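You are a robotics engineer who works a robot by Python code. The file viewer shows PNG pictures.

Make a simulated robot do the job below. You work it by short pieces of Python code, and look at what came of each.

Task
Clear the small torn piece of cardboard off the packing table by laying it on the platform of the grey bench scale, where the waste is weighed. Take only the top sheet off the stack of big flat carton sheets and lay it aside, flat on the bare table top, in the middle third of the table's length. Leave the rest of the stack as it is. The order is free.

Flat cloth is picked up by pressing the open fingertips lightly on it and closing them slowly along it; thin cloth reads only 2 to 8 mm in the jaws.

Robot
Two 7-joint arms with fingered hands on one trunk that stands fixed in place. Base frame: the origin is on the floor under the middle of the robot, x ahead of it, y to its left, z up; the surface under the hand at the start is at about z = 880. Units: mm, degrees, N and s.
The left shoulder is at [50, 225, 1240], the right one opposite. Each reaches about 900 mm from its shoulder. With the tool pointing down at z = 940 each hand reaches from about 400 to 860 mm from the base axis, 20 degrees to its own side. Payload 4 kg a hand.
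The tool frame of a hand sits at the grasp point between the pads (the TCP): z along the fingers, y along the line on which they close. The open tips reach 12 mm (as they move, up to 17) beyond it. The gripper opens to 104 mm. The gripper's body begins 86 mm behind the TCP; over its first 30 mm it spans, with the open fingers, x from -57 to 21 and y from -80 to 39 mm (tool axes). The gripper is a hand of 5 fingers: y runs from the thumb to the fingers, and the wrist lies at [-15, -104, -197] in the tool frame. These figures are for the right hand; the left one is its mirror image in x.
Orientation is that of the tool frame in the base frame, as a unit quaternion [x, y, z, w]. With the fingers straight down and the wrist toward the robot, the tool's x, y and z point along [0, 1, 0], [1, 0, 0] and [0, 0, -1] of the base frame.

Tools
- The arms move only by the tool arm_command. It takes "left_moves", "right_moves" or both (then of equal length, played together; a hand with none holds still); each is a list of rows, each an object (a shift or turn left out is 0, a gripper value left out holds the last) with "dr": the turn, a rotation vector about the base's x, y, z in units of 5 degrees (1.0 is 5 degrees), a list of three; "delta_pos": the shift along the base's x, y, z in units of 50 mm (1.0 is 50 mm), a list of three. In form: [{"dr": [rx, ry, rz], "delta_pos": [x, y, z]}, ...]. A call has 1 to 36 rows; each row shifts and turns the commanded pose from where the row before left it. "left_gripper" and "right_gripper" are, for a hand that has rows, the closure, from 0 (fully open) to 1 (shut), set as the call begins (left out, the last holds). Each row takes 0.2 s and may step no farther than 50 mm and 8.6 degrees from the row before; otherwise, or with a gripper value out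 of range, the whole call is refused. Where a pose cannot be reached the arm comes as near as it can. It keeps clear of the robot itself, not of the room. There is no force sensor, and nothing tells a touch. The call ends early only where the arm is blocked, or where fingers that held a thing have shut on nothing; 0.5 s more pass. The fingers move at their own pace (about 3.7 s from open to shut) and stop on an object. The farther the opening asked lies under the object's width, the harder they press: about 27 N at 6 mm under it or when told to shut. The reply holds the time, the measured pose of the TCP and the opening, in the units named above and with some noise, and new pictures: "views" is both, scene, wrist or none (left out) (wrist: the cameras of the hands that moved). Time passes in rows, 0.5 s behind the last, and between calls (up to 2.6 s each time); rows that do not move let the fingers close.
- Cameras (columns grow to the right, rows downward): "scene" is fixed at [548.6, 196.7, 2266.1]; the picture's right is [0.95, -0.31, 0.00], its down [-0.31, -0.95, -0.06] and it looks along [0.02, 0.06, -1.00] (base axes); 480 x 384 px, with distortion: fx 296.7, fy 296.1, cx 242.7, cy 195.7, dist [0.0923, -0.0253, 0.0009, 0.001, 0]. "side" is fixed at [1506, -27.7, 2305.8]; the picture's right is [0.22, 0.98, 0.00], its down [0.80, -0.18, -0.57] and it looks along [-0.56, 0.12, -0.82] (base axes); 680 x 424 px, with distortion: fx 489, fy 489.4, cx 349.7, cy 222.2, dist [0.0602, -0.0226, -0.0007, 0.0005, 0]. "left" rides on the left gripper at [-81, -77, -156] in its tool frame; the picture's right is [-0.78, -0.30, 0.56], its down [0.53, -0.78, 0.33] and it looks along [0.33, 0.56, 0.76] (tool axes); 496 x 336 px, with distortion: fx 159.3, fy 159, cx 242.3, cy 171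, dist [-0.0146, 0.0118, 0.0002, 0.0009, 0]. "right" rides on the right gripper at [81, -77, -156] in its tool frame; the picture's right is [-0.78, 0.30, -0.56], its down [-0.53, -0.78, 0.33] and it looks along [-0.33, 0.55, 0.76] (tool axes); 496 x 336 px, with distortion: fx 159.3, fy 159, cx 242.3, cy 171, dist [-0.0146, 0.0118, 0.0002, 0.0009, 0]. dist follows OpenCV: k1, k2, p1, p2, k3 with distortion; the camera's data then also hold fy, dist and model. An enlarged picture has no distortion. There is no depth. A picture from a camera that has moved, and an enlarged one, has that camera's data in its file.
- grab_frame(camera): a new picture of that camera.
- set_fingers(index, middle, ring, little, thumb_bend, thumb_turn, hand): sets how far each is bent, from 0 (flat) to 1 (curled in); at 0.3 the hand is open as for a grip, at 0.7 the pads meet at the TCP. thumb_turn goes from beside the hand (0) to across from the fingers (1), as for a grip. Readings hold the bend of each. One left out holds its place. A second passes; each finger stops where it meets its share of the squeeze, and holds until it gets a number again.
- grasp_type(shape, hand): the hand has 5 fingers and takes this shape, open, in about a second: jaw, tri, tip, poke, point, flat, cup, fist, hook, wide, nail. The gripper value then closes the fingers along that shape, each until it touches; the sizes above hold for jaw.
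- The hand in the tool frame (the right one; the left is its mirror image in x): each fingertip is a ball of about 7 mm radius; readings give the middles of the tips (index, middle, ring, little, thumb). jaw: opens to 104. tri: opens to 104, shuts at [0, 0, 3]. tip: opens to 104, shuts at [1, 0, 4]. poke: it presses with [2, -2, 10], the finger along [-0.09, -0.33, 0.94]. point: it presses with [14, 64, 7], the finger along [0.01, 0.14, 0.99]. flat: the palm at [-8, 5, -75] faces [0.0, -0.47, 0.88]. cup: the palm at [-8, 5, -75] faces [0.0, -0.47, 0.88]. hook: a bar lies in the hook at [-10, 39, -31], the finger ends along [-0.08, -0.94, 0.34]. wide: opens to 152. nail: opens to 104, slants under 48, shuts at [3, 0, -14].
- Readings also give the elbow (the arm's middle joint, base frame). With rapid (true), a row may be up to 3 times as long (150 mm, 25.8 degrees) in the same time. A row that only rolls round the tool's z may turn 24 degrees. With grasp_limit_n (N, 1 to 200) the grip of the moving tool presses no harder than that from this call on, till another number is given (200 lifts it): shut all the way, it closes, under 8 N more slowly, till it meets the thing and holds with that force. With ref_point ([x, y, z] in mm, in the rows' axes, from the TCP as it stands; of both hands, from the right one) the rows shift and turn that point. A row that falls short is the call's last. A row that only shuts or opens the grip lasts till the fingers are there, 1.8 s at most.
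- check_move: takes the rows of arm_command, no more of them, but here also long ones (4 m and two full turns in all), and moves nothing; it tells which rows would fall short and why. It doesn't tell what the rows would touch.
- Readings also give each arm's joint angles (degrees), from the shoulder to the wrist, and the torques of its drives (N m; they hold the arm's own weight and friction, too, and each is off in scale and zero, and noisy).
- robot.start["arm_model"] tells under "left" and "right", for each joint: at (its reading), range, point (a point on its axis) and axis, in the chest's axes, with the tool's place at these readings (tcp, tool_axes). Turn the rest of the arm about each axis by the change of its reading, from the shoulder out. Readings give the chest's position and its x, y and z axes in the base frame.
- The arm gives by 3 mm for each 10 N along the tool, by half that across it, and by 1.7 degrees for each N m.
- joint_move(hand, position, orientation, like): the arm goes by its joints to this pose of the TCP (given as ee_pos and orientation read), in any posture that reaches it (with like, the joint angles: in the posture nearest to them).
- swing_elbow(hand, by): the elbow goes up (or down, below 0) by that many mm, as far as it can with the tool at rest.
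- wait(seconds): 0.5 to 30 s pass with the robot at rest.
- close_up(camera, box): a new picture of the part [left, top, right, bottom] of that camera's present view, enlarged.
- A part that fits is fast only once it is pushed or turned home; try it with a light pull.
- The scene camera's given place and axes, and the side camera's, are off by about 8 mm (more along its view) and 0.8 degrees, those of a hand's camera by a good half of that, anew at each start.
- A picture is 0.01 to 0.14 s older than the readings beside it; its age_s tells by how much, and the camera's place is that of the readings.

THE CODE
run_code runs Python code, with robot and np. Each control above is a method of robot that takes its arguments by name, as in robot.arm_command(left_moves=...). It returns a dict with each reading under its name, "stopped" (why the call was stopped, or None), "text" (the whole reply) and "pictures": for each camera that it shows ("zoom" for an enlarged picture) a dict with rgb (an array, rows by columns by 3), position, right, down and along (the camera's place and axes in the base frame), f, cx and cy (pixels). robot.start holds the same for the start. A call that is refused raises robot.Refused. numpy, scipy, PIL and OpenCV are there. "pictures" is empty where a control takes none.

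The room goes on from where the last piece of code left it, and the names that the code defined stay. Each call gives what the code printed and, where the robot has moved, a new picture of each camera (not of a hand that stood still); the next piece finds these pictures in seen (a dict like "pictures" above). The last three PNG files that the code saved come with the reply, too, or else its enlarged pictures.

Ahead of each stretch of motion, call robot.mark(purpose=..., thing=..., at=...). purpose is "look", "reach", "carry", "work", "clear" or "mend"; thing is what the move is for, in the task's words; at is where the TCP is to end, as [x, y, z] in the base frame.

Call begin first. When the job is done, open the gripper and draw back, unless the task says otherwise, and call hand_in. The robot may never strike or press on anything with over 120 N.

Request:
begin()

```text
The code runs in /workdir/runs/start0.
clock: 0.0
left_ee_pos: [381.9, 479.2, 1140.9]
left_orientation: [0.525, 0.851, 0.0, 0.0]
left_opening: 103.5
left_shape: jaw
left_bend: [0.3, 0.3, 0.3, 0.3, 0.3, 0.97]
left_fingertips: [[-6.2, 58.1, 3.5], [11.4, 59.0, 3.7], [27.9, 60.1, -1.1], [43.0, 56.9, -19.1], [-0.8, -58.6, 1.8]]
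left_joint angles: [-28.0, 75.0, 57.2, 127.9, 66.8, -96.4, 45.9]
left_joint torques: [6.09, 11.21, 7.57, -1.24, -0.64, 0.66, 0.12]
left_elbow: [26.8, 564.7, 1168.7]
right_ee_pos: [600.9, 0.3, 1158.9]
right_orientation: [0.525, 0.851, 0.0, 0.0]
right_opening: 103.9
right_shape: jaw
right_bend: [0.3, 0.3, 0.3, 0.3, 0.3, 0.97]
right_fingertips: [[5.9, 57.3, 3.4], [-10.9, 58.5, 3.6], [-27.9, 58.9, 0.4], [-42.6, 58.0, -18.8], [-0.3, -59.3, 1.4]]
right_joint angles: [79.8, 17.8, -55.9, 90.9, 56.3, -90.8, 34.0]
right_joint torques: [14.24, -0.41, 6.39, 1.0, -0.55, 0.51, -0.1]
right_elbow: [385.1, -315.7, 1190.8]
chest position: [0.2, -0.1, 1239.4]
chest axes: [[1.0, 0.0, 0.0], [0.0, 1.0, 0.0], [0.0, 0.0, 1.0]]
at 0 s; pictures: scene, right, left, side
```

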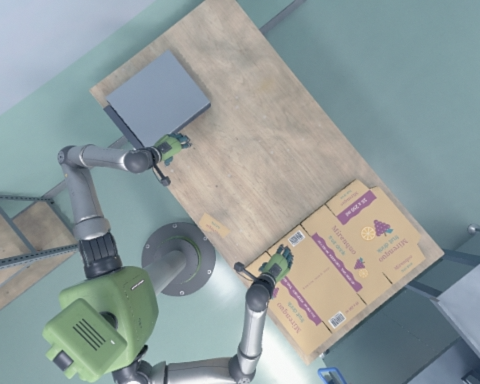

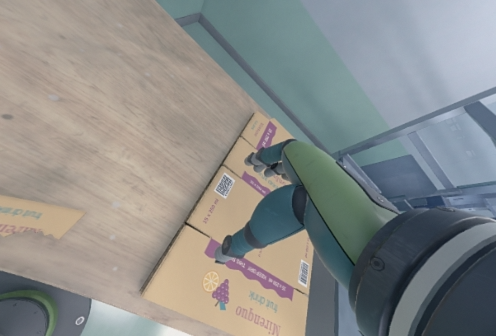

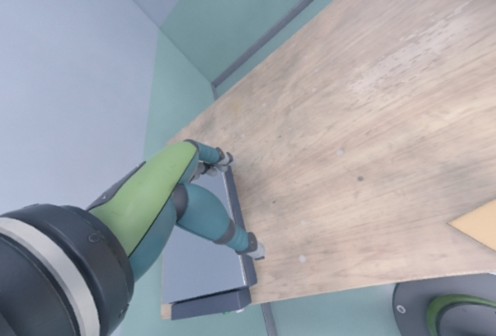

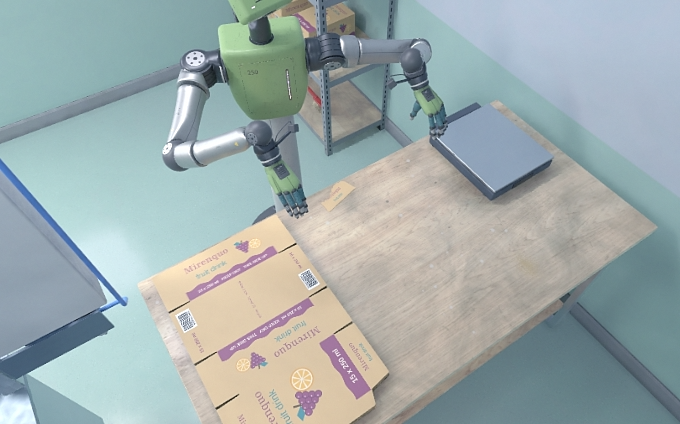

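```python
import cv2, json
from PIL import Image
S=robot.start
print({k:v for k,v in S.items() if k not in('pictures','text')})
for k,p in S['pictures'].items():
    print(k,{a:b for a,b in p.items() if a!='rgb'})
z1=robot.close_up(camera='scene',box=[180,190,260,254])
z2=robot.close_up(camera='scene',box=[230,160,470,370])
z3=robot.close_up(camera='side',box=[120,200,420,424])
for z in (z1,z2,z3):
    print({a:(b if a!='rgb' else b.shape) for a,b in z['pictures']['zoom'].items()})
```

```text
{'stopped': None, 'clock': 0.0, 'left_ee_pos': [381.9, 479.2, 1140.9], 'left_orientation': [0.525, 0.851, 0.0, 0.0], 'left_opening': 103.5, 'left_shape': 'jaw', 'left_bend': [0.3, 0.3, 0.3, 0.3, 0.3, 0.97], 'left_fingertips': [[-6.2, 58.1, 3.5], [11.4, 59.0, 3.7], [27.9, 60.1, -1.1], [43.0, 56.9, -19.1], [-0.8, -58.6, 1.8]], 'left_joint angles': [-28.0, 75.0, 57.2, 127.9, 66.8, -96.4, 45.9], 'left_joint torques': [6.09, 11.21, 7.57, -1.24, -0.64, 0.66, 0.12], 'left_elbow': [26.8, 564.7, 1168.7], 'right_ee_pos': [600.9, 0.3, 1158.9], 'right_orientation': [0.525, 0.851, 0.0, 0.0], 'right_opening': 103.9, 'right_shape': 'jaw', 'right_bend': [0.3, 0.3, 0.3, 0.3, 0.3, 0.97], 'right_fingertips': [[5.9, 57.3, 3.4], [-10.9, 58.5, 3.6], [-27.9, 58.9, 0.4], [-42.6, 58.0, -18.8], [-0.3, -59.3, 1.4]], 'right_joint angles': [79.8, 17.8, -55.9, 90.9, 56.3, -90.8, 34.0], 'right_joint torques': [14.24, -0.41, 6.39, 1.0, -0.55, 0.51, -0.1], 'right_elbow': [385.1, -315.7, 1190.8], 'chest position': [0.2, -0.1, 1239.4], 'chest axes': [[1.0, 0.0, 0.0], [0.0, 1.0, 0.0], [0.0, 0.0, 1.0]], 'arm_model': {'left': {'at': [-28.01, 74.96, 57.17, 127.87, 66.76, -96.4, 45.91], 'range': [[-66.0, 170.0], [-23.0, 147.0], [-147.0, 147.0], [2.0, 144.0], [-164.0, 164.0], [-115.0, 115.0], [-172.0, 172.0]], 'point': [[50.0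, 155.0, 0.0], [50.0, 225.0, 0.0], [37.2, 326.4, -24.1], [24.5, 567.4, -71.0], [112.7, 540.9, -15.6], [281.8, 446.5, 97.8], [311.4, 461.3, 53.9]], 'axis': [[0.0, -1.0, 0.0], [0.8829, 0.0, -0.4696], [0.1219, -0.9657, 0.2292], [0.496, -0.1407, -0.8569], [-0.7535, 0.4206, -0.5052], [-0.2009, -0.8791, -0.4323], [-0.5381, -0.2698, 0.7986]], 'slides': [False, False, False, False, False, False, False], 'tcp': [381.9, 479.9, -99.4], 'tool_axes': [[-0.4482, 0.8939, 0.0], [0.8939, 0.4482, 0.0001], [0.0001, 0.0, -1.0]]}, 'right': {'at': [79.79, 17.81, -55.9, 90.89, 56.27, -90.76, 34.0], 'range': [[-66.0, 170.0], [-23.0, 147.0], [-147.0, 147.0], [2.0, 144.0], [-164.0, 164.0], [-115.0, 115.0], [-172.0, 172.0]], 'point': [[50.0, -155.0, 0.0], [50.0, -225.0, 0.0], [148.4, -257.1, -17.7], [384.9, -316.3, -49.0], [439.1, -238.4, 1.6], [514.0, -60.5, 115.9], [543.6, -45.6, 72.0]], 'axis': [[0.0, -1.0, 0.0], [-0.1773, 0.0, -0.9841], [0.937, -0.3059, -0.1688], [-0.0219, -0.5337, 0.8454], [0.3341, 0.793, 0.5093], [0.7714, -0.5406, 0.3356], [0.537, 0.2702, -0.7992]], 'slides': [False, False, False, False, False, False, False], 'tcp': [600.4, -0.2, -81.4], 'tool_axes': [[-0.4487, 0.8937, 0.0007], [0.8937, 0.4487, -0.0009], [-0.0011, 0.0002, -1.0]]}}}
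scene {'position': array([ 548.6,  196.7, 2266.1]), 'right': array([ 0.9504, -0.3109,  0.    ]), 'down': array([-0.3104, -0.9488, -0.0594]), 'along': array([ 0.0185,  0.0565, -0.9982]), 'f': 296.7, 'cx': 242.7, 'cy': 195.7, 'fy': 296.1, 'dist': array([ 0.0923, -0.0253,  0.0009,  0.001 ,  0.    ]), 'model': 'radial', 'age_s': 0.106}
right {'position': array([ 495.4,   38.1, 1315. ]), 'right': array([ 0.6136, -0.5616,  0.555 ]), 'down': array([-0.455 , -0.8259, -0.3328]), 'along': array([ 0.6454, -0.0483, -0.7623]), 'f': 159.3, 'cx': 242.3, 'cy': 171.0, 'fy': 159.0, 'dist': array([-0.0146,  0.0118,  0.0002,  0.0009,  0.    ]), 'model': 'radial', 'age_s': 0.029}
left {'position': array([ 348.5,  371.6, 1295.6]), 'right': array([ 0.0816, -0.8255, -0.5586]), 'down': array([-0.9343,  0.1317, -0.3312]), 'along': array([ 0.3469,  0.5489, -0.7605]), 'f': 159.3, 'cx': 242.3, 'cy': 171.0, 'fy': 159.0, 'dist': array([-0.0146,  0.0118,  0.0002,  0.0009,  0.    ]), 'model': 'radial', 'age_s': 0.021}
side {'position': array([1506. ,  -27.7, 2305.8]), 'right': array([0.2171, 0.9761, 0.    ]), 'down': array([ 0.8021, -0.1784, -0.57  ]), 'along': array([-0.5564,  0.1238, -0.8217]), 'f': 489.0, 'cx': 349.7, 'cy': 222.2, 'fy': 489.4, 'dist': array([ 0.0602, -0.0226, -0.0007,  0.0005,  0.    ]), 'model': 'radial', 'age_s': 0.065}
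{'position': array([ 548.6,  196.7, 2266.1]), 'right': array([ 0.9504, -0.3109,  0.    ]), 'down': array([-0.3104, -0.9488, -0.0594]), 'along': array([ 0.0185,  0.0565, -0.9982]), 'f': 1784.2, 'cx': 375.8, 'cy': 34.2, 'age_s': 0.106, 'rgb': (384, 480, 3)}
{'position': array([ 548.6,  196.7, 2266.1]), 'right': array([ 0.9504, -0.3109,  0.    ]), 'down': array([-0.3104, -0.9488, -0.0594]), 'along': array([ 0.0185,  0.0565, -0.9982]), 'f': 554.8, 'cx': 48.5, 'cy': 66.6, 'age_s': 0.106, 'rgb': (384, 480, 3)}
{'position': array([1506. ,  -27.7, 2305.8]), 'right': array([0.2171, 0.9761, 0.    ]), 'down': array([ 0.8021, -0.1784, -0.57  ]), 'along': array([-0.5564,  0.1238, -0.8217]), 'f': 933.4, 'cx': 489.6, 'cy': 42.2, 'age_s': 0.065, 'rgb': (423, 680, 3)}
at 0 s; pictures: 002_zoom.png, 003_zoom.png, 004_zoom.png
```

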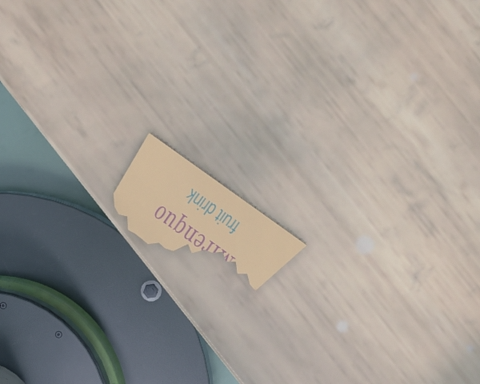

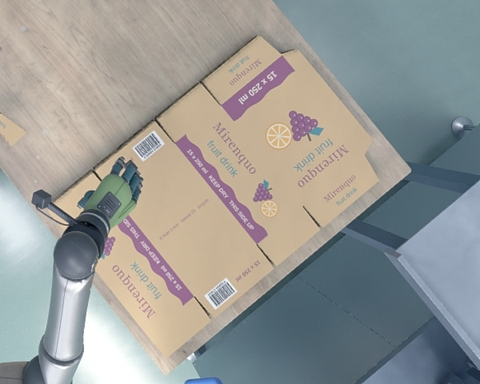

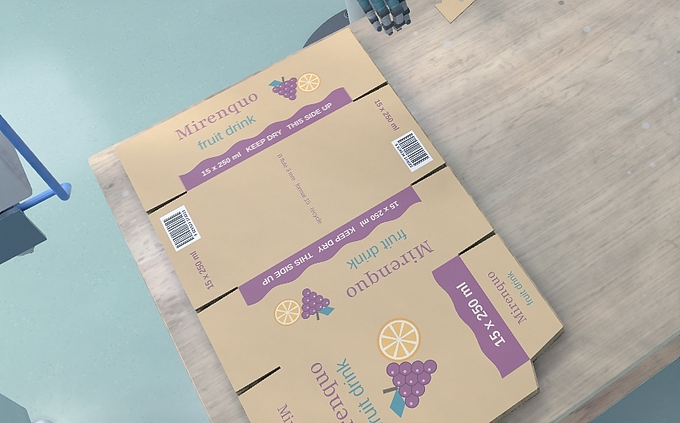

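```python
from scipy.spatial.transform import Rotation as Rot
def ray(p,u,v):
    if 'dist' in p and p.get('dist') is not None:
        K=np.array([[p['f'],0,p['cx']],[0,p.get('fy',p['f']),p['cy']],[0,0,1.]])
        x,y=cv2.undistortPoints(np.array([[[u,v]]],float),K,np.array(p['dist'],float))[0,0]
    else:
        x,y=(u-p['cx'])/p['f'],(v-p['cy'])/p['f']
    d=np.array(p['right'])*x+np.array(p['down'])*y+np.array(p['along'])
    return np.array(p['position'],float),d/np.linalg.norm(d)
def onz(p,u,v,z):
    o,d=ray(p,u,v); return o+d*(z-o[2])/d[2]
def proj(p,P):
    P=np.atleast_2d(np.array(P,float))-p['position']
    c=np.stack([P@p['right'],P@p['down'],P@p['along']],1)
    if 'dist' in p and p.get('dist') is not None:
        K=np.array([[p['f'],0,p['cx']],[0,p.get('fy',p['f']),p['cy']],[0,0,1.]])
        return cv2.projectPoints(c,np.zeros(3),np.zeros(3),K,np.array(p['dist'],float))[0][:,0]
    return np.stack([c[:,0]/c[:,2]*p['f']+p['cx'],c[:,1]/c[:,2]*p['f']+p['cy']],1)
def tri(*obs):
    A=np.zeros((3,3));b=np.zeros(3);R=[]
    for p,u,v in obs:
        o,d=ray(p,u,v);M=np.eye(3)-np.outer(d,d);A+=M;b+=M@o;R.append((o,M))
    X=np.linalg.solve(A,b)
    return X,[float(np.linalg.norm(M@(X-o))) for o,M in R]
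def zoom(cam,box,name=None):
    p=robot.close_up(camera=cam,box=box)['pictures']['zoom']
    if name: Image.fromarray(p['rgb']).save(name)
    return p
np.set_printoptions(precision=1,suppress=True)
P0=S['pictures']
for nm,uv in dict(nearleft=(90,91),nearright=(309,364),farright=(444,253),).items():
    print(nm,onz(P0['scene'],*uv,880))
for nm,uv in dict(nearleft=(497,100),nearright=(138,284),farleft=(657,227),).items():
    print(nm,onz(P0['side'],*uv,880))
za=zoom('side',[290,160,400,229],'a.png')
zb=zoom('right',[100,200,260,308],'b.png')
zc=zoom('side',[300,330,450,424],'c.png')
```

```text
nearleft [ 51.8 960.  880. ]
nearright [ 620.1 -520.9  880. ]
farright [1346.7 -246.6  880. ]
nearleft [ 60.8 934.1 880. ]
nearright [ 629.3 -533.5  880. ]
farleft [ 791.2 1218.5  880. ]
at 0 s; pictures: a.png, b.png, c.png
```

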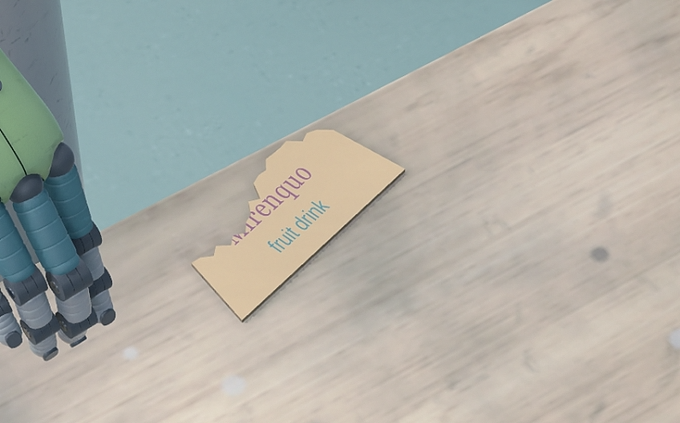

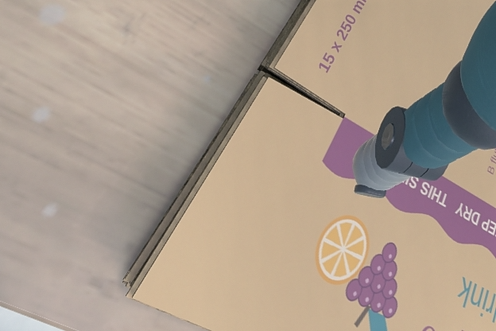

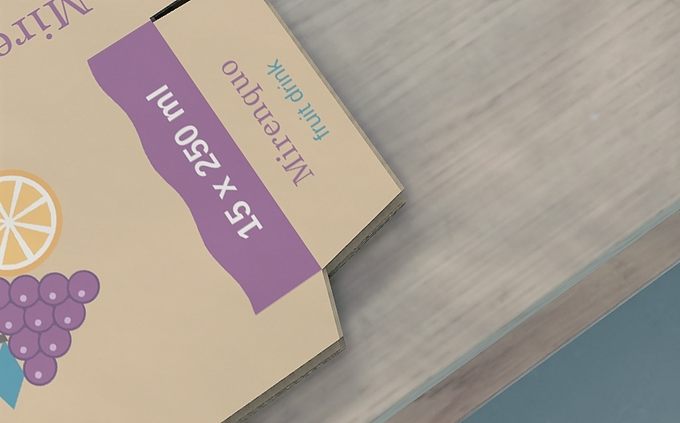

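```python
zd=zoom('right',[125,270,175,304],'a.png')
ze=zoom('side',[360,360,400,385],'b.png')
zf=zoom('side',[125,255,205,305],'c.png')
```

```text
at 0 s; pictures: a.png, b.png, c.png
```

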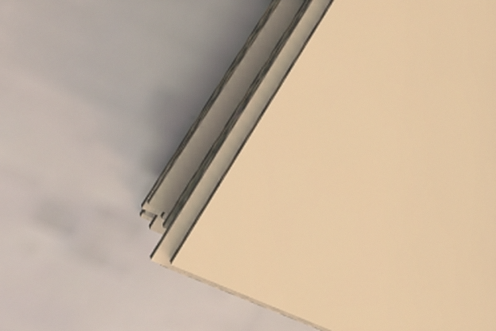

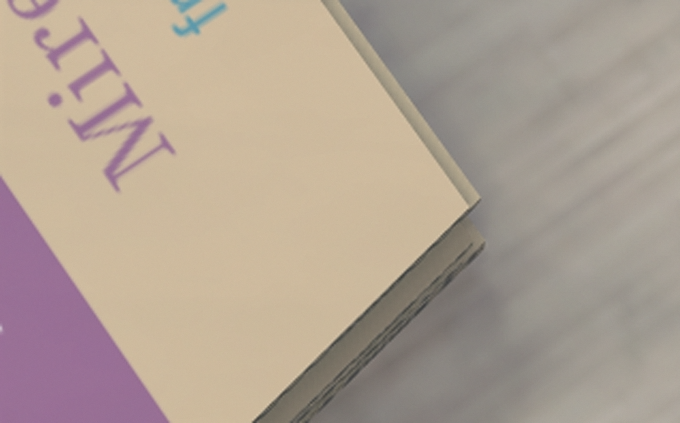

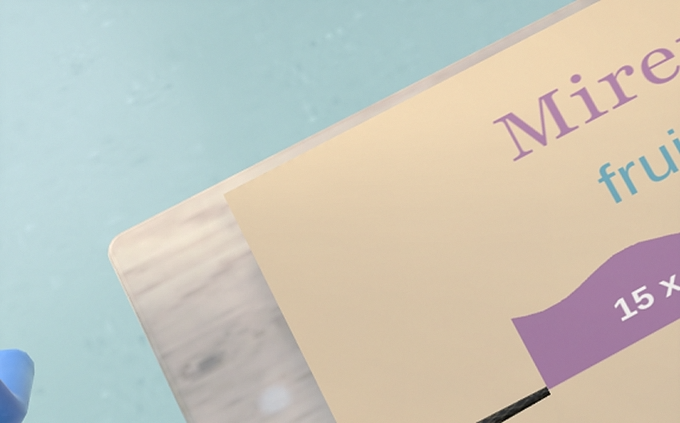

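```python
zg=zoom('scene',[80,40,230,160],'a.png')
zh=zoom('side',[410,90,590,202],'b.png')
zi=zoom('scene',[270,305,350,369],'c.png')
```

```text
at 0 s; pictures: a.png, b.png, c.png
```

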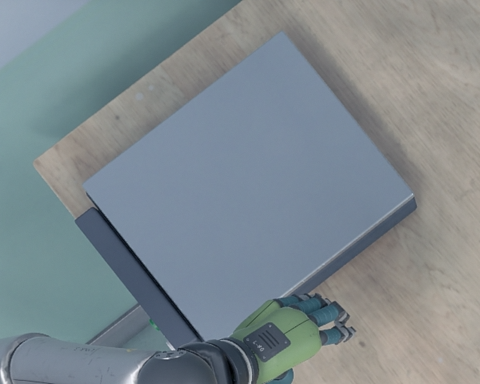

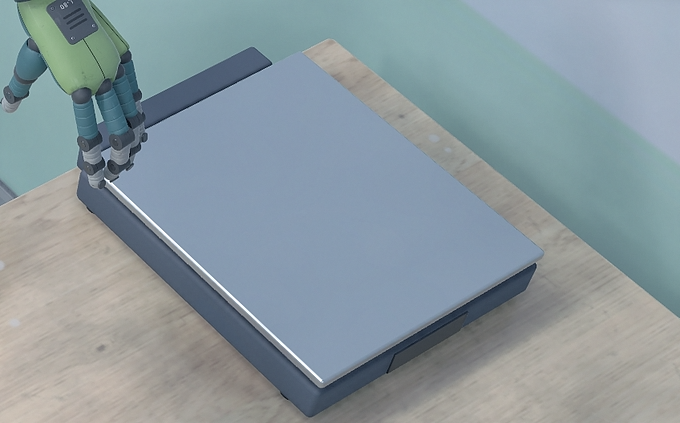

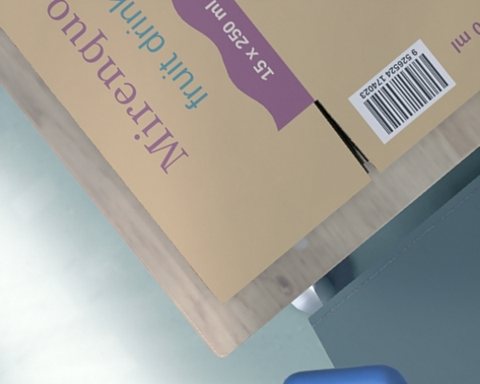

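```python
zj=zoom('right',[0,170,150,272],'a.png')
zk=zoom('left',[376,180,496,262],'b.png')
zl=zoom('left',[150,150,330,336],'c.png')
```

```text
at 0 s; pictures: a.png, b.png, c.png
```

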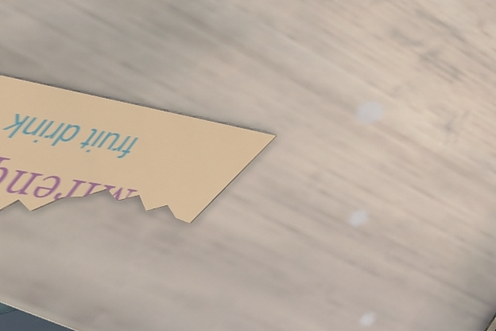

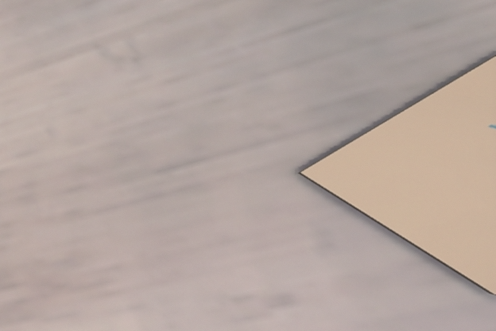

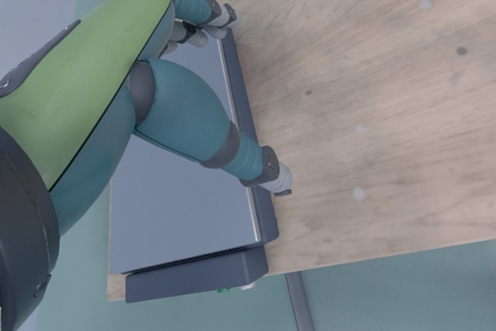

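```python
F={
'scrapA':[(z1,150,133),(za,405,170),(zk,300,172)],
'scrapB':[(z1,306,243),(za,243,320),(zj,276,135)],
'scrapC':[(z1,255,290),(za,191.5,263.5),(zj,189.5,223)],
'spot1':[(z1,364,245),(za,234,385),(zj,369,112),(zb,52,14)],
'spot2':[(z1,343,327),(za,130,353),(zj,358,217),(zb,41,115)],
'scaleFR':[(zg,414,194),(zh,322,385)],
'scaleFL':[(zg,282,31),(zh,545,252)],
'scaleNL':[(zg,83,186),(zh,301,51)],
'tabNL':[(zg,33,163),(zh,332,38)],
'tabNR':[(zi,220,361),(zf,104,240)],
'sheetNR':[(zi,224,304),(zf,224,193)],
'slotR1':[(zi,315,100),(zf,549,388)],
'slotL1':[(z3,353,101),(zb,345,118)],
'sheetNL':[(z3,349,27),(zd,170,264)],
'sheetFL':[(z2,259,36),(ze,468,208)],
}
for k,o in F.items():
    X,r=tri(*o); print(k,X,np.round(r,1),[onz(p,u,v,882)[:2].round(0) for p,u,v in o])
```

```text
Traceback (most recent call last):
  File "code6", line 20, in <module>
    X,r=tri(*o); print(k,X,np.round(r,1),[onz(p,u,v,882)[:2].round(0) for p,u,v in o])
        ~~~^^^^
  File "code2", line 23, in tri
    o,d=ray(p,u,v);M=np.eye(3)-np.outer(d,d);A+=M;b+=M@o;R.append((o,M))
        ~~~^^^^^^^
  File "code2", line 8, in ray
    x,y=(u-p['cx'])/p['f'],(v-p['cy'])/p['f']
           ~^^^^^^
KeyError: 'cx'
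at 0 s; pictures: none, as the robot has not moved
```

```python
F={k:[((p['pictures']['zoom'] if 'pictures' in p else p),u,v) for p,u,v in o] for k,o in F.items()}
z1,z2,z3=[z['pictures']['zoom'] for z in (z1,z2,z3)]
for k,o in F.items():
    X,r=tri(*o); print(k,X,np.round(r,1),[onz(p,u,v,882)[:2].round(0) for p,u,v in o])
```

```text
scrapA [385.6 250.1 872.1] [7.4 6.  2.8] [array([384., 257.]), array([394., 242.]), array([387., 252.])]
scrapB [471.1 132.1 863.5] [5.5 5.8 0.5] [array([473., 138.]), array([483., 124.]), array([473., 128.])]
scrapC [420.7 109.9 860. ] [5.4 5.3 0.6] [array([424., 116.]), array([436., 103.]), array([424., 106.])]
spot1 [515.4 117.5 863.5] [4.6 5.3 0.8 1. ] [array([515., 123.]), array([527., 110.]), array([515., 115.]), array([516., 115.])]
spot2 [478.7  61.1 861. ] [5.2 4.2 0.7 1.1] [array([480.,  68.]), array([492.,  56.]), array([480.,  60.]), array([480.,  59.])]
scaleFR [563.9 714.6 938. ] [8.4 8.4] [array([566., 746.]), array([526., 735.])]
scaleFL [458.9 990.2 945.4] [9.8 9.8] [array([ 456., 1040.]), array([ 412., 1025.])]
scaleNL [127.  868.7 937. ] [9.5 9.5] [array([110., 907.]), array([ 74., 893.])]
tabNL [ 45.7 957.2 869.6] [11.4 11.4] [array([ 50., 963.]), array([ 61., 935.])]
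tabNR [ 610.  -544.8  850.5] [3.1 3.1] [array([ 609., -525.]), array([ 628., -537.])]
sheetNR [ 624.2 -486.   891.1] [3. 3.] [array([ 625., -487.]), array([ 617., -492.])]
slotR1 [ 735.3 -367.1  893.1] [2.9 2.9] [array([ 737., -369.]), array([ 728., -373.])]
slotL1 [629.4 -78.1 908.2] [1.1 1.1] [array([613., -78.]), array([638., -87.])]
sheetNL [464.5 -64.8 902. ] [2.1 2.1] [array([451., -63.]), array([462., -72.])]
sheetFL [1091.1  181.3  902. ] [2.9 2.9] [array([1100.,  184.]), array([1085.,  181.])]
at 0 s; pictures: none, as the robot has not moved
```

```python
zm=zoom('left',[170,125,310,275],'a.png')
zn=zoom('side',[395,85,465,145],'b.png')
zo=zoom('side',[255,165,335,225],'c.png')
r=robot.grab_frame(camera='left'); print(r.keys()); print(r['text'])
print([m for m in dir(robot) if not m.startswith('_')])
```

```text
dict_keys(['stopped', 'text', 'taken', 'pictures'])
taken
['Refused', 'start']
at 0 s; pictures: a.png, b.png, c.png
```

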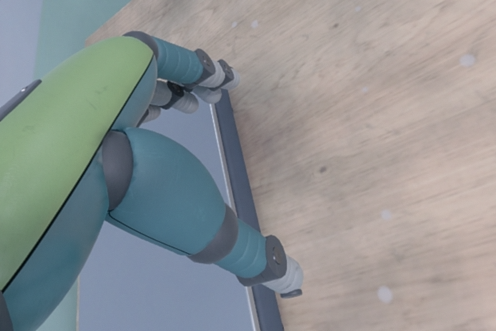

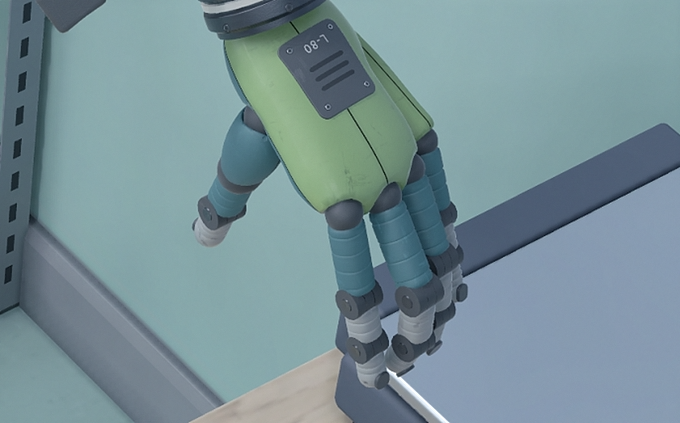

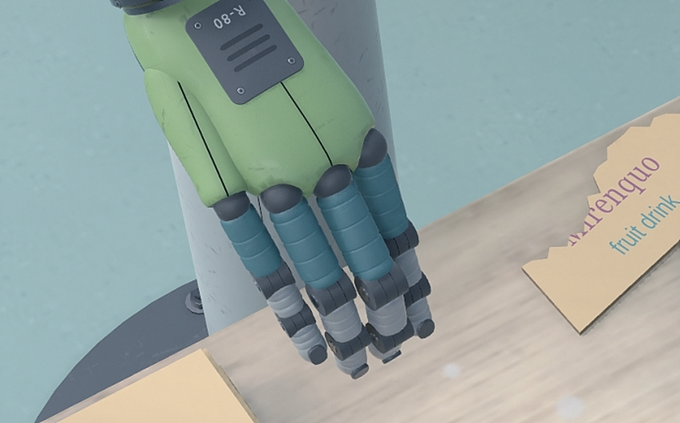

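```python
TIPS_R=np.array([[6,59,3],[-11,59,4],[-28,60,0],[-43,57,-19],[0,-59.5,2]],float)
def pose(r,h): return np.array(r[h+'_ee_pos'],float),Rot.from_quat(r[h+'_orientation'])
def tips_world(r,h,T=None):
    p,R=pose(r,h)
    if T is None: T=np.array(r[h+'_fingertips'])
    return p+R.apply(T)
TW={'right':tips_world(S,'right',TIPS_R),'left':tips_world(S,'left',TIPS_R*[-1,1,1])}
def draw(p,pts,name,rad=7,scale=2):
    im=cv2.resize(p['rgb'],None,fx=scale,fy=scale,interpolation=cv2.INTER_CUBIC)
    for P,(u,v) in zip(pts,proj(p,pts)):
        d=(P-p['position'])@p['along']
        cv2.circle(im,(int((u+.5)*scale),int((v+.5)*scale)),max(2,int(rad*p['f']/d*scale)),(255,0,0),1)
    Image.fromarray(im).save(name)
zp=zoom('scene',[155,125,205,165]); zq=zoom('scene',[255,238,305,278]); zr=zoom('right',[190,135,310,275])
draw(zp,TW['left'],'a.png');draw(zq,TW['right'],'b.png');draw(zr,TW['right'],'c.png')
for z,h in((zn,'left'),(zo,'right'),(zm,'left'),(zp,'left'),(zq,'right'),(zr,'right')): print(proj(z,TW[h]).round(0).tolist())
```

```text
[[380.0, 356.0], [406.0, 341.0], [434.0, 319.0], [459.0, 272.0], [215.0, 211.0]]
[[418.0, 304.0], [385.0, 326.0], [352.0, 343.0], [313.0, 330.0], [242.0, 137.0]]
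[[236.0, 80.0], [217.0, 95.0], [194.0, 105.0], [157.0, 112.0], [296.0, 282.0]]
[[338.0, 211.0], [309.0, 182.0], [280.0, 148.0], [238.0, 115.0], [114.0, 407.0]]
[[269.0, 89.0], [300.0, 120.0], [335.0, 152.0], [365.0, 193.0], [61.0, 321.0]]
[[248.0, 63.0], [268.0, 79.0], [293.0, 91.0], [332.0, 98.0], [184.0, 280.0]]
at 0 s; pictures: a.png, b.png, c.png
```

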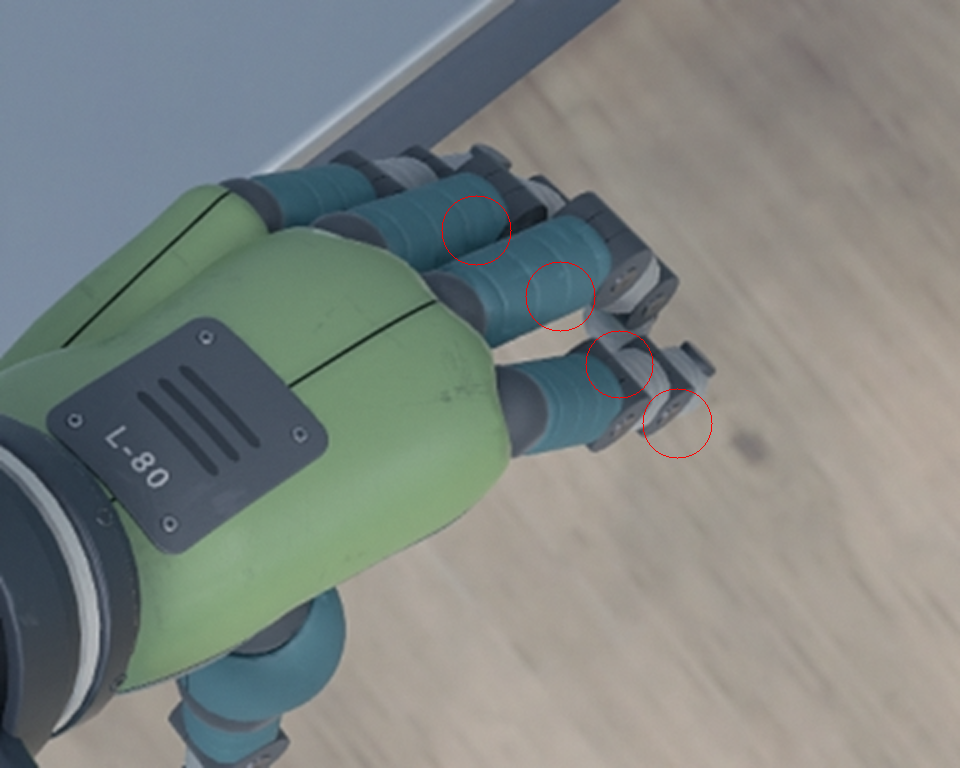

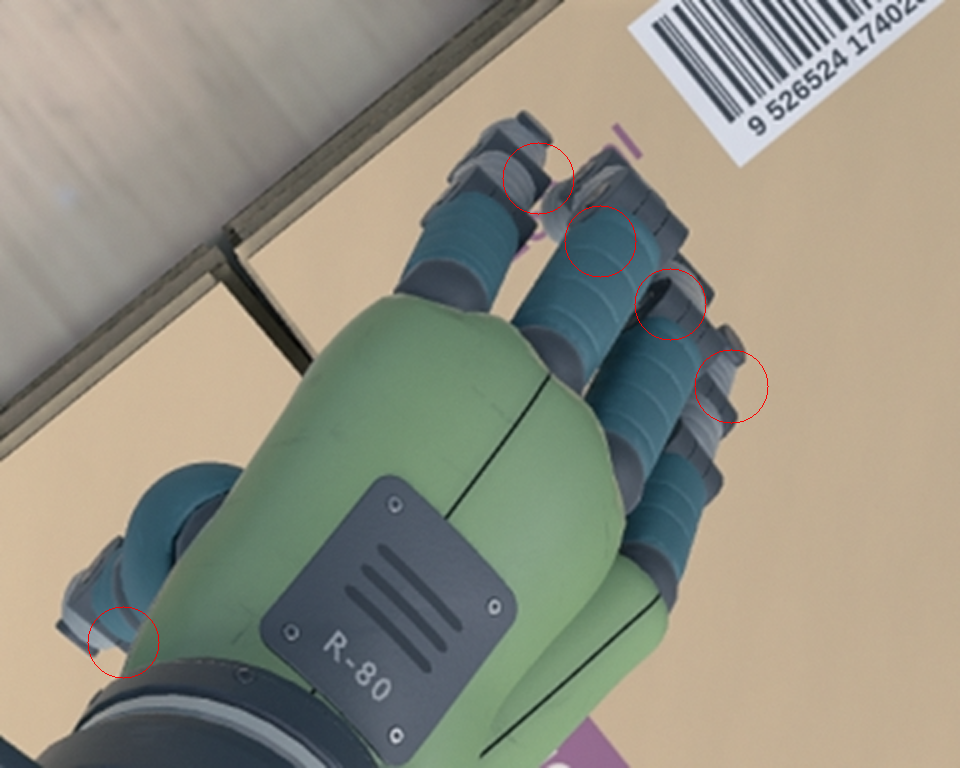

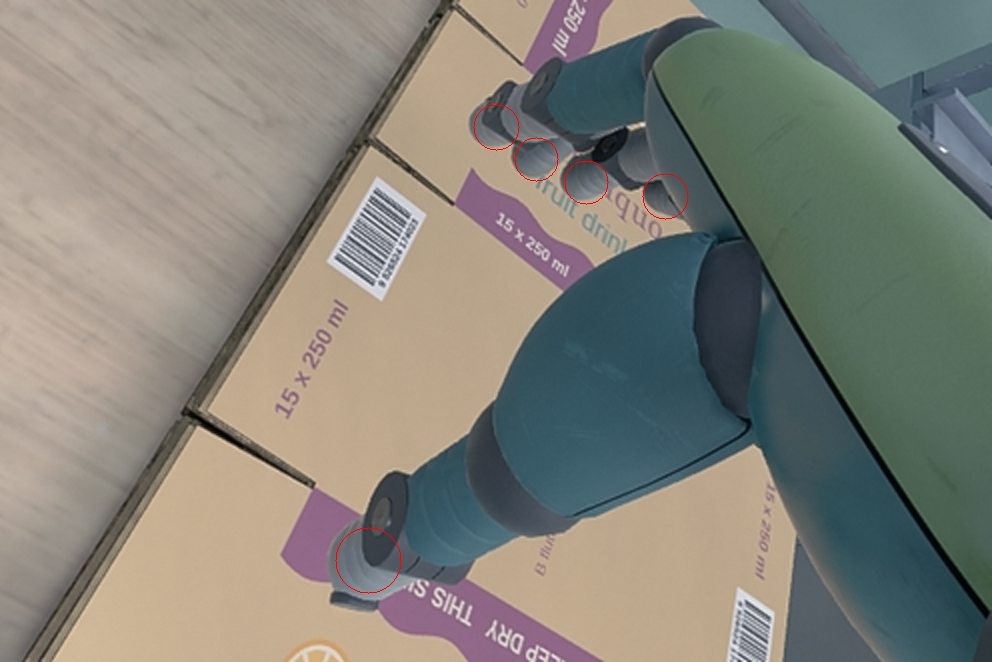

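```python
from scipy.optimize import least_squares
import time
CORR={c:np.zeros(6) for c in('scene','side','left','right')}
def fix(p,c=None):
    c=CORR[p['cam']] if c is None else c
    M=np.stack([p['right'],p['down'],p['along']],1)
    M2=M@Rot.from_rotvec(np.radians(c[3:])).as_matrix()
    q=dict(p);q['position']=p['position']+M@c[:3];q['right'],q['down'],q['along']=M2.T
    return q
def zoom(cam,box,name=None):
    p=dict(robot.close_up(camera=cam,box=[int(round(b)) for b in box])['pictures']['zoom']);p['cam']=cam
    if name: Image.fromarray(p['rgb']).save(name)
    return p
def frame(cam):
    p=dict(robot.grab_frame(camera=cam)['pictures'][cam]);p['cam']=cam;return p
for z in(z1,z2,zg,zi,zp,zq):z['cam']='scene'
for z in(z3,za,zc,ze,zf,zh,zn,zo):z['cam']='side'
for z in(zb,zd,zj,zr):z['cam']='right'
for z in(zk,zl,zm):z['cam']='left'
def zoom_at(full,P,half,name=None,clip=False):
    P=np.array(P,float)
    pts=P+np.array([[a,b,0] for a in(-half,half) for b in(-half,half)])
    f=fix(full)
    if ((pts-f['position'])@f['along']).min()<20: return None
    uv=proj(f,pts);H,W=full['rgb'].shape[:2]
    l,t=uv.min(0);r,b=uv.max(0)
    c=proj(f,P)[0]
    if not(5<c[0]<W-5 and 5<c[1]<H-5) and not clip: return None
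    return zoom(full['cam'],[max(l,0),max(t,0),min(r,W),min(b,H)],name)
def ortho(p,P,half,res=0.5,ax=None):
    n=int(2*half/res);g=(np.arange(n)-(n-1)/2)*res
    X,Y=np.meshgrid(g,g)
    ex,ey=(np.array([1.,0,0]),np.array([0,-1.,0])) if ax is None else ax
    W=np.array(P,float)+X.reshape(-1,1)*ex+Y.reshape(-1,1)*ey
    uv=proj(fix(p),W).astype(np.float32)
    return cv2.remap(p['rgb'],uv[:,0].reshape(n,n),uv[:,1].reshape(n,n),cv2.INTER_CUBIC)
def hp(im):
    g=cv2.cvtColor(im,cv2.COLOR_RGB2GRAY).astype(np.float32)
    return cv2.GaussianBlur(g,(0,0),2)-cv2.GaussianBlur(g,(0,0),12)
def match(pa,pb,P,half=60,t=35,res=0.5):
    A=hp(ortho(pa,P,half,res));B=hp(ortho(pb,P,half,res));m=int((half-t)/res)
    R=cv2.matchTemplate(B,A[m:-m,m:-m],cv2.TM_CCOEFF_NORMED)
    _,s,_,(x,y)=cv2.minMaxLoc(R)
    if not(0<x<R.shape[1]-1 and 0<y<R.shape[0]-1): return 0,None
    dx=.5*(R[y,x-1]-R[y,x+1])/(R[y,x-1]-2*R[y,x]+R[y,x+1]);dy=.5*(R[y-1,x]-R[y+1,x])/(R[y-1,x]-2*R[y,x]+R[y+1,x])
    return s,np.array(P,float)+np.array([(x+dx-m)*res,-(y+dy-m)*res,0])
TH=np.radians(20.9);U=np.array([np.cos(TH),np.sin(TH),0]);V=np.array([-np.sin(TH),np.cos(TH),0]);Z=np.array([0,0,1.])
def W(u,v,z): return U*u+V*v+Z*z
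def uvz(P): P=np.array(P,float);return np.stack([P@U,P@V,P@Z],-1)
FULL={c:frame(c) for c in CORR}
PT=[]
t0=time.time()
cands=[('t',W(u,v,880)) for u in(470,600,750,950,1100) for v in(-130,20,200,370,) if not(u==470 and v==20)]+[('t',W(1000,700,880))]
cands+=[('s',W(u,v,908)) for u,v in[(520,-330),(500,-430),(490,-520),(740,-270),(690,-640),(1000,-280),(1000,-450),(880,-520),(1000,-620)]]
for kind,P in cands:
    zs={c:zoom_at(FULL[c],P,60) for c in FULL}
    if zs['side'] is None: continue
    obs=[(zs['side'],*proj(fix(zs['side']),P)[0])];out=[]
    for c in('scene','left','right'):
        if zs[c] is None: continue
        s,Q=match(zs['side'],zs[c],P)
        out.append((c,round(s,2),None if Q is None else (Q-P)[:2].round(1).tolist()))
        if s>0.7: obs.append((zs[c],*proj(fix(zs[c]),Q)[0]))
    print(kind,uvz(P),out)
    if len(obs)>1: PT.append(dict(kind=kind,P=P.copy(),obs=obs))
print(time.time()-t0)
Image.fromarray(FULL['scene']['rgb']).save('a.png')
```

```text
t [ 470. -130.  880.] [('scene', 0.25, [-17.8, -22.3]), ('right', 0.28, [9.1, 20.7])]
t [470. 200. 880.] [('scene', 0.97, [-9.6, 16.4]), ('left', 0.97, [-6.6, 10.6])]
t [470. 370. 880.] [('scene', 0, None), ('left', 0.97, [-7.1, 12.4])]
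t [ 600. -130.  880.] [('scene', 0.95, [-9.8, 12.2]), ('right', 0.96, [-8.9, 4.7])]
t [600.  20. 880.] [('scene', 0.98, [-8.9, 13.4]), ('left', 0.98, [-4.5, 9.4]), ('right', 0.98, [-9.9, 6.7])]
t [600. 200. 880.] [('scene', 0.97, [-7.6, 15.8]), ('left', 0.97, [-4.5, 11.2]), ('right', 0.2, [16.1, -21.9])]
t [600. 370. 880.] [('scene', 0.24, [-6.3, 18.1]), ('left', 0.97, [-5.0, 13.2])]
t [ 750. -130.  880.] [('scene', 0.97, [-8.1, 10.6]), ('left', 0.8, [-1.6, 7.4]), ('right', 0.96, [-6.4, 6.0])]
t [750.  20. 880.] [('scene', 0.98, [-6.9, 12.6]), ('left', 0.75, [-1.5, 9.6]), ('right', 0.98, [-7.4, 8.1])]
t [750. 200. 880.] [('scene', 0.97, [-5.1, 14.5]), ('left', 0.95, [-1.6, 11.9]), ('right', 0.95, [-8.5, 11.0])]
t [750. 370. 880.] [('scene', 0.97, [-4.5, 17.4]), ('left', 0.96, [-2.0, 14.9])]
t [ 950. -130.  880.] [('scene', 0.98, [-5.6, 9.0]), ('left', 0.63, [1.5, 14.8]), ('right', 0.97, [-2.7, 7.3])]
t [950.  20. 880.] [('scene', 0.98, [-4.2, 10.8]), ('left', 0.94, [4.0, 10.4]), ('right', 0.97, [-3.6, 9.9])]
t [950. 200. 880.] [('scene', 0.98, [-2.4, 13.5]), ('left', 0.94, [4.4, 12.9]), ('right', 0.97, [-4.5, 12.7])]
t [950. 370. 880.] [('scene', 0.97, [-1.0, 16.0]), ('left', 0.93, [4.1, 17.4])]
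t [1100. -130.  880.] [('scene', 0.97, [-4.1, 8.0]), ('right', 0.95, [-0.0, 8.8])]
t [1100.   20.  880.] [('scene', 0.98, [-2.5, 10.0]), ('left', 0.92, [9.3, 10.9]), ('right', 0.96, [-0.5, 11.5])]
t [1100.  200.  880.] [('scene', 0.97, [-0.1, 11.8]), ('left', 0.92, [9.5, 14.9]), ('right', 0.96, [-1.6, 14.6])]
t [1100.  370.  880.] [('scene', 0.96, [1.4, 15.0]), ('left', 0.88, [9.9, 19.2])]
t [1000.  700.  880.] [('scene', 0.97, [2.2, 23.2]), ('left', 0.17, [-2.4, 15.8])]
s [ 520. -330.  908.] [('scene', 0.29, [24.0, -11.8]), ('right', 0.43, [1.1, -20.0])]
s [ 500. -430.  908.] [('scene', 0.98, [-8.0, 9.7]), ('right', 0.88, [-0.7, -3.8])]
s [ 490. -520.  908.] [('scene', 0.98, [-9.2, 9.4]), ('right', 0.9, [-0.5, -6.5])]
s [ 740. -270.  908.] [('scene', 0.97, [-4.1, 8.1]), ('right', 0.91, [4.9, 2.9])]
s [ 690. -640.  908.] [('scene', 0.95, [-8.5, 7.4]), ('right', 0.66, [7.2, -7.6])]
s [1000. -280.  908.] [('scene', 0.98, [-1.5, 6.2]), ('right', 0.92, [13.9, 6.0])]
s [1000. -450.  908.] [('scene', 0.98, [-3.7, 5.1]), ('right', 0.28, [-1.1, -2.7])]
s [ 880. -520.  908.] [('scene', 0.99, [-5.5, 6.4]), ('right', 0.14, [19.0, 18.1])]
44.30569887161255
at 0 s; pictures: a.png
```

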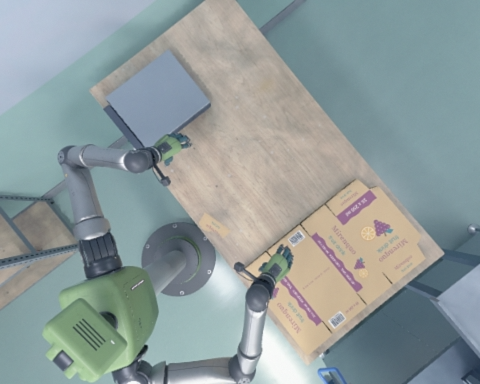

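```python
KN=[(zn,208,232,TW['left'][4],1.2),(zn,374,375,TW['left'][0],1.2),(zo,421,325,TW['right'][0],1.2),(zo,313,351,TW['right'][3],1.2),
(zm,288,277,TW['left'][4],.8),(zm,228,78,TW['left'][0],1),(zm,210,92,TW['left'][1],1),
(zp,341,188,TW['left'][0],1.2),(zp,239,90,TW['left'][3],1.5),(zq,257,75,TW['right'][0],1.2),(zq,48,308,TW['right'][4],1.2),
(zr,180.5,279,TW['right'][4],.8),(zr,246,62,TW['right'][0],1),(zr,267,78.5,TW['right'][1],1),(zr,292,90,TW['right'][2],1)]
for k in('spot1','spot2'): PT.append(dict(kind='t',P=tri(*F[k])[0],obs=F[k]))
for k in('scrapA','scrapB','scrapC'): PT.append(dict(kind='c',P=tri(*F[k])[0],obs=F[k],name=k))
for k in('sheetNR','slotR1','slotL1','sheetNL'): PT.append(dict(kind='s',P=tri(*F[k])[0],obs=F[k],name=k))
ZP={'t':880.,'s':905.,'c':883.}
def bundle(PT,KN,verbose=True):
    cams=list(CORR);kinds=list(ZP)
    sig={'scene':[8,8,12,.6,.6,.6],'side':[8,8,12,.6,.6,.6],'left':[3,3,5,.35,.35,.35],'right':[3,3,5,.35,.35,.35]}
    x0=np.concatenate([CORR[c] for c in cams]+[[ZP[k] for k in kinds]]+[p['P'][:2] for p in PT])
    n0=24+len(kinds)
    O=[(cams.index(p['cam']),i,kinds.index(q['kind']),p['position'],np.stack([p['right'],p['down'],p['along']],1),[(u-p['cx'])/p['f'],(v-p['cy'])/p['f']]) for i,q in enumerate(PT) for p,u,v in q['obs']]
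    ci,pi,ki,pos,M,xy=[np.array(a) for a in zip(*O)]
    K=[(cams.index(p['cam']),P,p['position'],np.stack([p['right'],p['down'],p['along']],1),[(u-p['cx'])/p['f'],(v-p['cy'])/p['f']],s) for p,u,v,P,s in KN]
    kci,kP,kpos,kM,kxy,ks=[np.array(a) for a in zip(*K)]
    def err(C,Rm,ci,P,pos,M,xy):
        c=np.einsum('nji,nj->ni',M,P-pos)-C[ci,:3];c=np.einsum('nji,nj->ni',Rm[ci],c)
        return (c[:,:2]-xy*c[:,2:])/np.sqrt(1+(xy**2).sum(1))[:,None]
    def res(x):
        C=x[:24].reshape(4,6);Rm=Rot.from_rotvec(np.radians(C[:,3:])).as_matrix()
        P=np.c_[x[n0:].reshape(-1,2)[pi],x[24:n0][ki]]
        return np.concatenate([err(C,Rm,ci,P,pos,M,xy).ravel()/.5,(err(C,Rm,kci,kP,kpos,kM,kxy)/ks[:,None]).ravel(),(C/np.array([sig[c] for c in cams])).ravel(),[(x[24]-880)/15]])
    s=least_squares(res,x0,loss='soft_l1',f_scale=2)
    cov=np.linalg.pinv(s.jac.T@s.jac);sd=np.sqrt(np.diag(cov))
    for i,c in enumerate(cams): CORR[c]=s.x[6*i:6*i+6]
    for i,k in enumerate(kinds): ZP[k]=s.x[24+i]
    for i,q in enumerate(PT): q['P']=np.r_[s.x[n0+2*i:n0+2*i+2],ZP[q['kind']]]
    e=s.fun[:2*len(O)]*.5
    if verbose:
        for c in cams: print(c,np.round(CORR[c],2).tolist())
        print({k:(round(ZP[k],1),round(sd[24+i],1)) for i,k in enumerate(kinds)},'rms',e.std().round(2),'max',abs(e).max().round(2))
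        print('known',(s.fun[2*len(O):2*len(O)+2*len(K)]).round(1))
bundle(PT,KN)
for k,o in F.items():
    X,r=tri(*[(fix(p),u,v) for p,u,v in o]); print(k,X,uvz(X),np.round(r,1))
```

```text
scene [-6.16, -7.79, -1.38, -0.72, 0.38, -0.57]
side [4.33, -4.42, -9.45, 0.13, -0.13, 0.09]
left [2.52, -0.36, -2.7, -0.38, 0.48, 0.03]
right [0.58, -0.2, 2.16, -0.25, 0.09, 0.0]
{'t': (np.float64(882.1), np.float64(1.0)), 's': (np.float64(918.3), np.float64(0.9)), 'c': (np.float64(884.0), np.float64(1.2))} rms 0.2 max 0.8
known [ 0.8 -0.1  0.1  0.3 -1.3 -0.5 -0.1 -0.2 -0.7 -0.4  0.9  0.   0.6  0.6
 -0.8  0.3 -0.1  0.3  0.6 -0.1  0.7 -1.4  0.4  0.9  0.2 -0.2 -0.2 -0.4
 -0.1 -0.4]
scrapA [384.3 244.8 883.8] [446.3  91.6 883.8] [0.4 0.2 0.2]
scrapB [474.1 126.6 884.1] [488.1 -50.9 884.1] [0.6 0.3 0.6]
scrapC [425.8 104.6 883.6] [435.1 -54.2 883.6] [0.1 0.1 0.1]
spot1 [516.7 112.4 881.9] [522.8 -79.3 881.9] [0.6 0.2 0.2 0.3]
spot2 [481.6  57.5 882.7] [ 470.4 -118.1  882.7] [0.6 0.1 0.7 0.5]
scaleFR [560.9 708.5 945.9] [776.7 461.8 945.9] [0.3 0.3]
scaleFL [454.1 984.1 948.7] [775.3 757.4 948.7] [0.7 0.7]
scaleNL [128.6 856.7 949.6] [425.7 754.5 949.6] [1.7 1.7]
tabNL [ 47.6 943.5 882. ] [381.1 864.5 882. ] [1. 1.]
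tabNR [ 617.6 -541.3  881.8] [ 383.8 -726.   881.8] [0.3 0.3]
sheetNR [ 630.9 -483.3  920.2] [ 417.  -676.5  920.2] [0.1 0.1]
slotR1 [ 739.6 -366.   918.9] [ 560.4 -605.8  918.9] [0. 0.]
slotL1 [626.6 -77.  918.6] [ 557.9 -295.5  918.6] [0.8 0.8]
sheetNL [466.6 -62.8 919.3] [ 413.5 -225.1  919.3] [1. 1.]
sheetFL [1089.4  179.3  913.8] [1081.7 -221.2  913.8] [0.1 0.1]
at 0 s; pictures: none, as the robot has not moved
```

```python
TH=np.radians(21.0);U=np.array([np.cos(TH),np.sin(TH),0]);V=np.array([-np.sin(TH),np.cos(TH),0])
def omap(p,u,v,z,half,res,name=None,grid=10):
    im=ortho(p,W(u,v,z),half,res,ax=(-V,-U)).copy();n=im.shape[0]
    ov=im.copy()
    for g in np.arange(np.ceil((v-half)/grid)*grid,v+half,grid):
        x=int(round((v-g)/res+(n-1)/2));cv2.line(ov,(x,0),(x,n),(0,0,255),1);cv2.putText(im,str(int(g)),(x+1,12),0,.35,(255,0,0),1)
    for g in np.arange(np.ceil((u-half)/grid)*grid,u+half,grid):
        y=int(round((u-g)/res+(n-1)/2));cv2.line(ov,(0,y),(n,y),(0,0,255),1);cv2.putText(im,str(int(g)),(0,y-2),0,.35,(255,0,0),1)
    im=cv2.addWeighted(im,.8,ov,.2,0)
    if name: Image.fromarray(im).save(name)
    return im
omap(z1,440,20,885,90,.2,'a.png')
omap(z2,770,-450,918.3,450,1,'b.png',50)
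omap(FULL['scene'],700,70,882,900,2,'c.png',100);
```

```text
at 0 s; pictures: a.png, b.png, c.png
```

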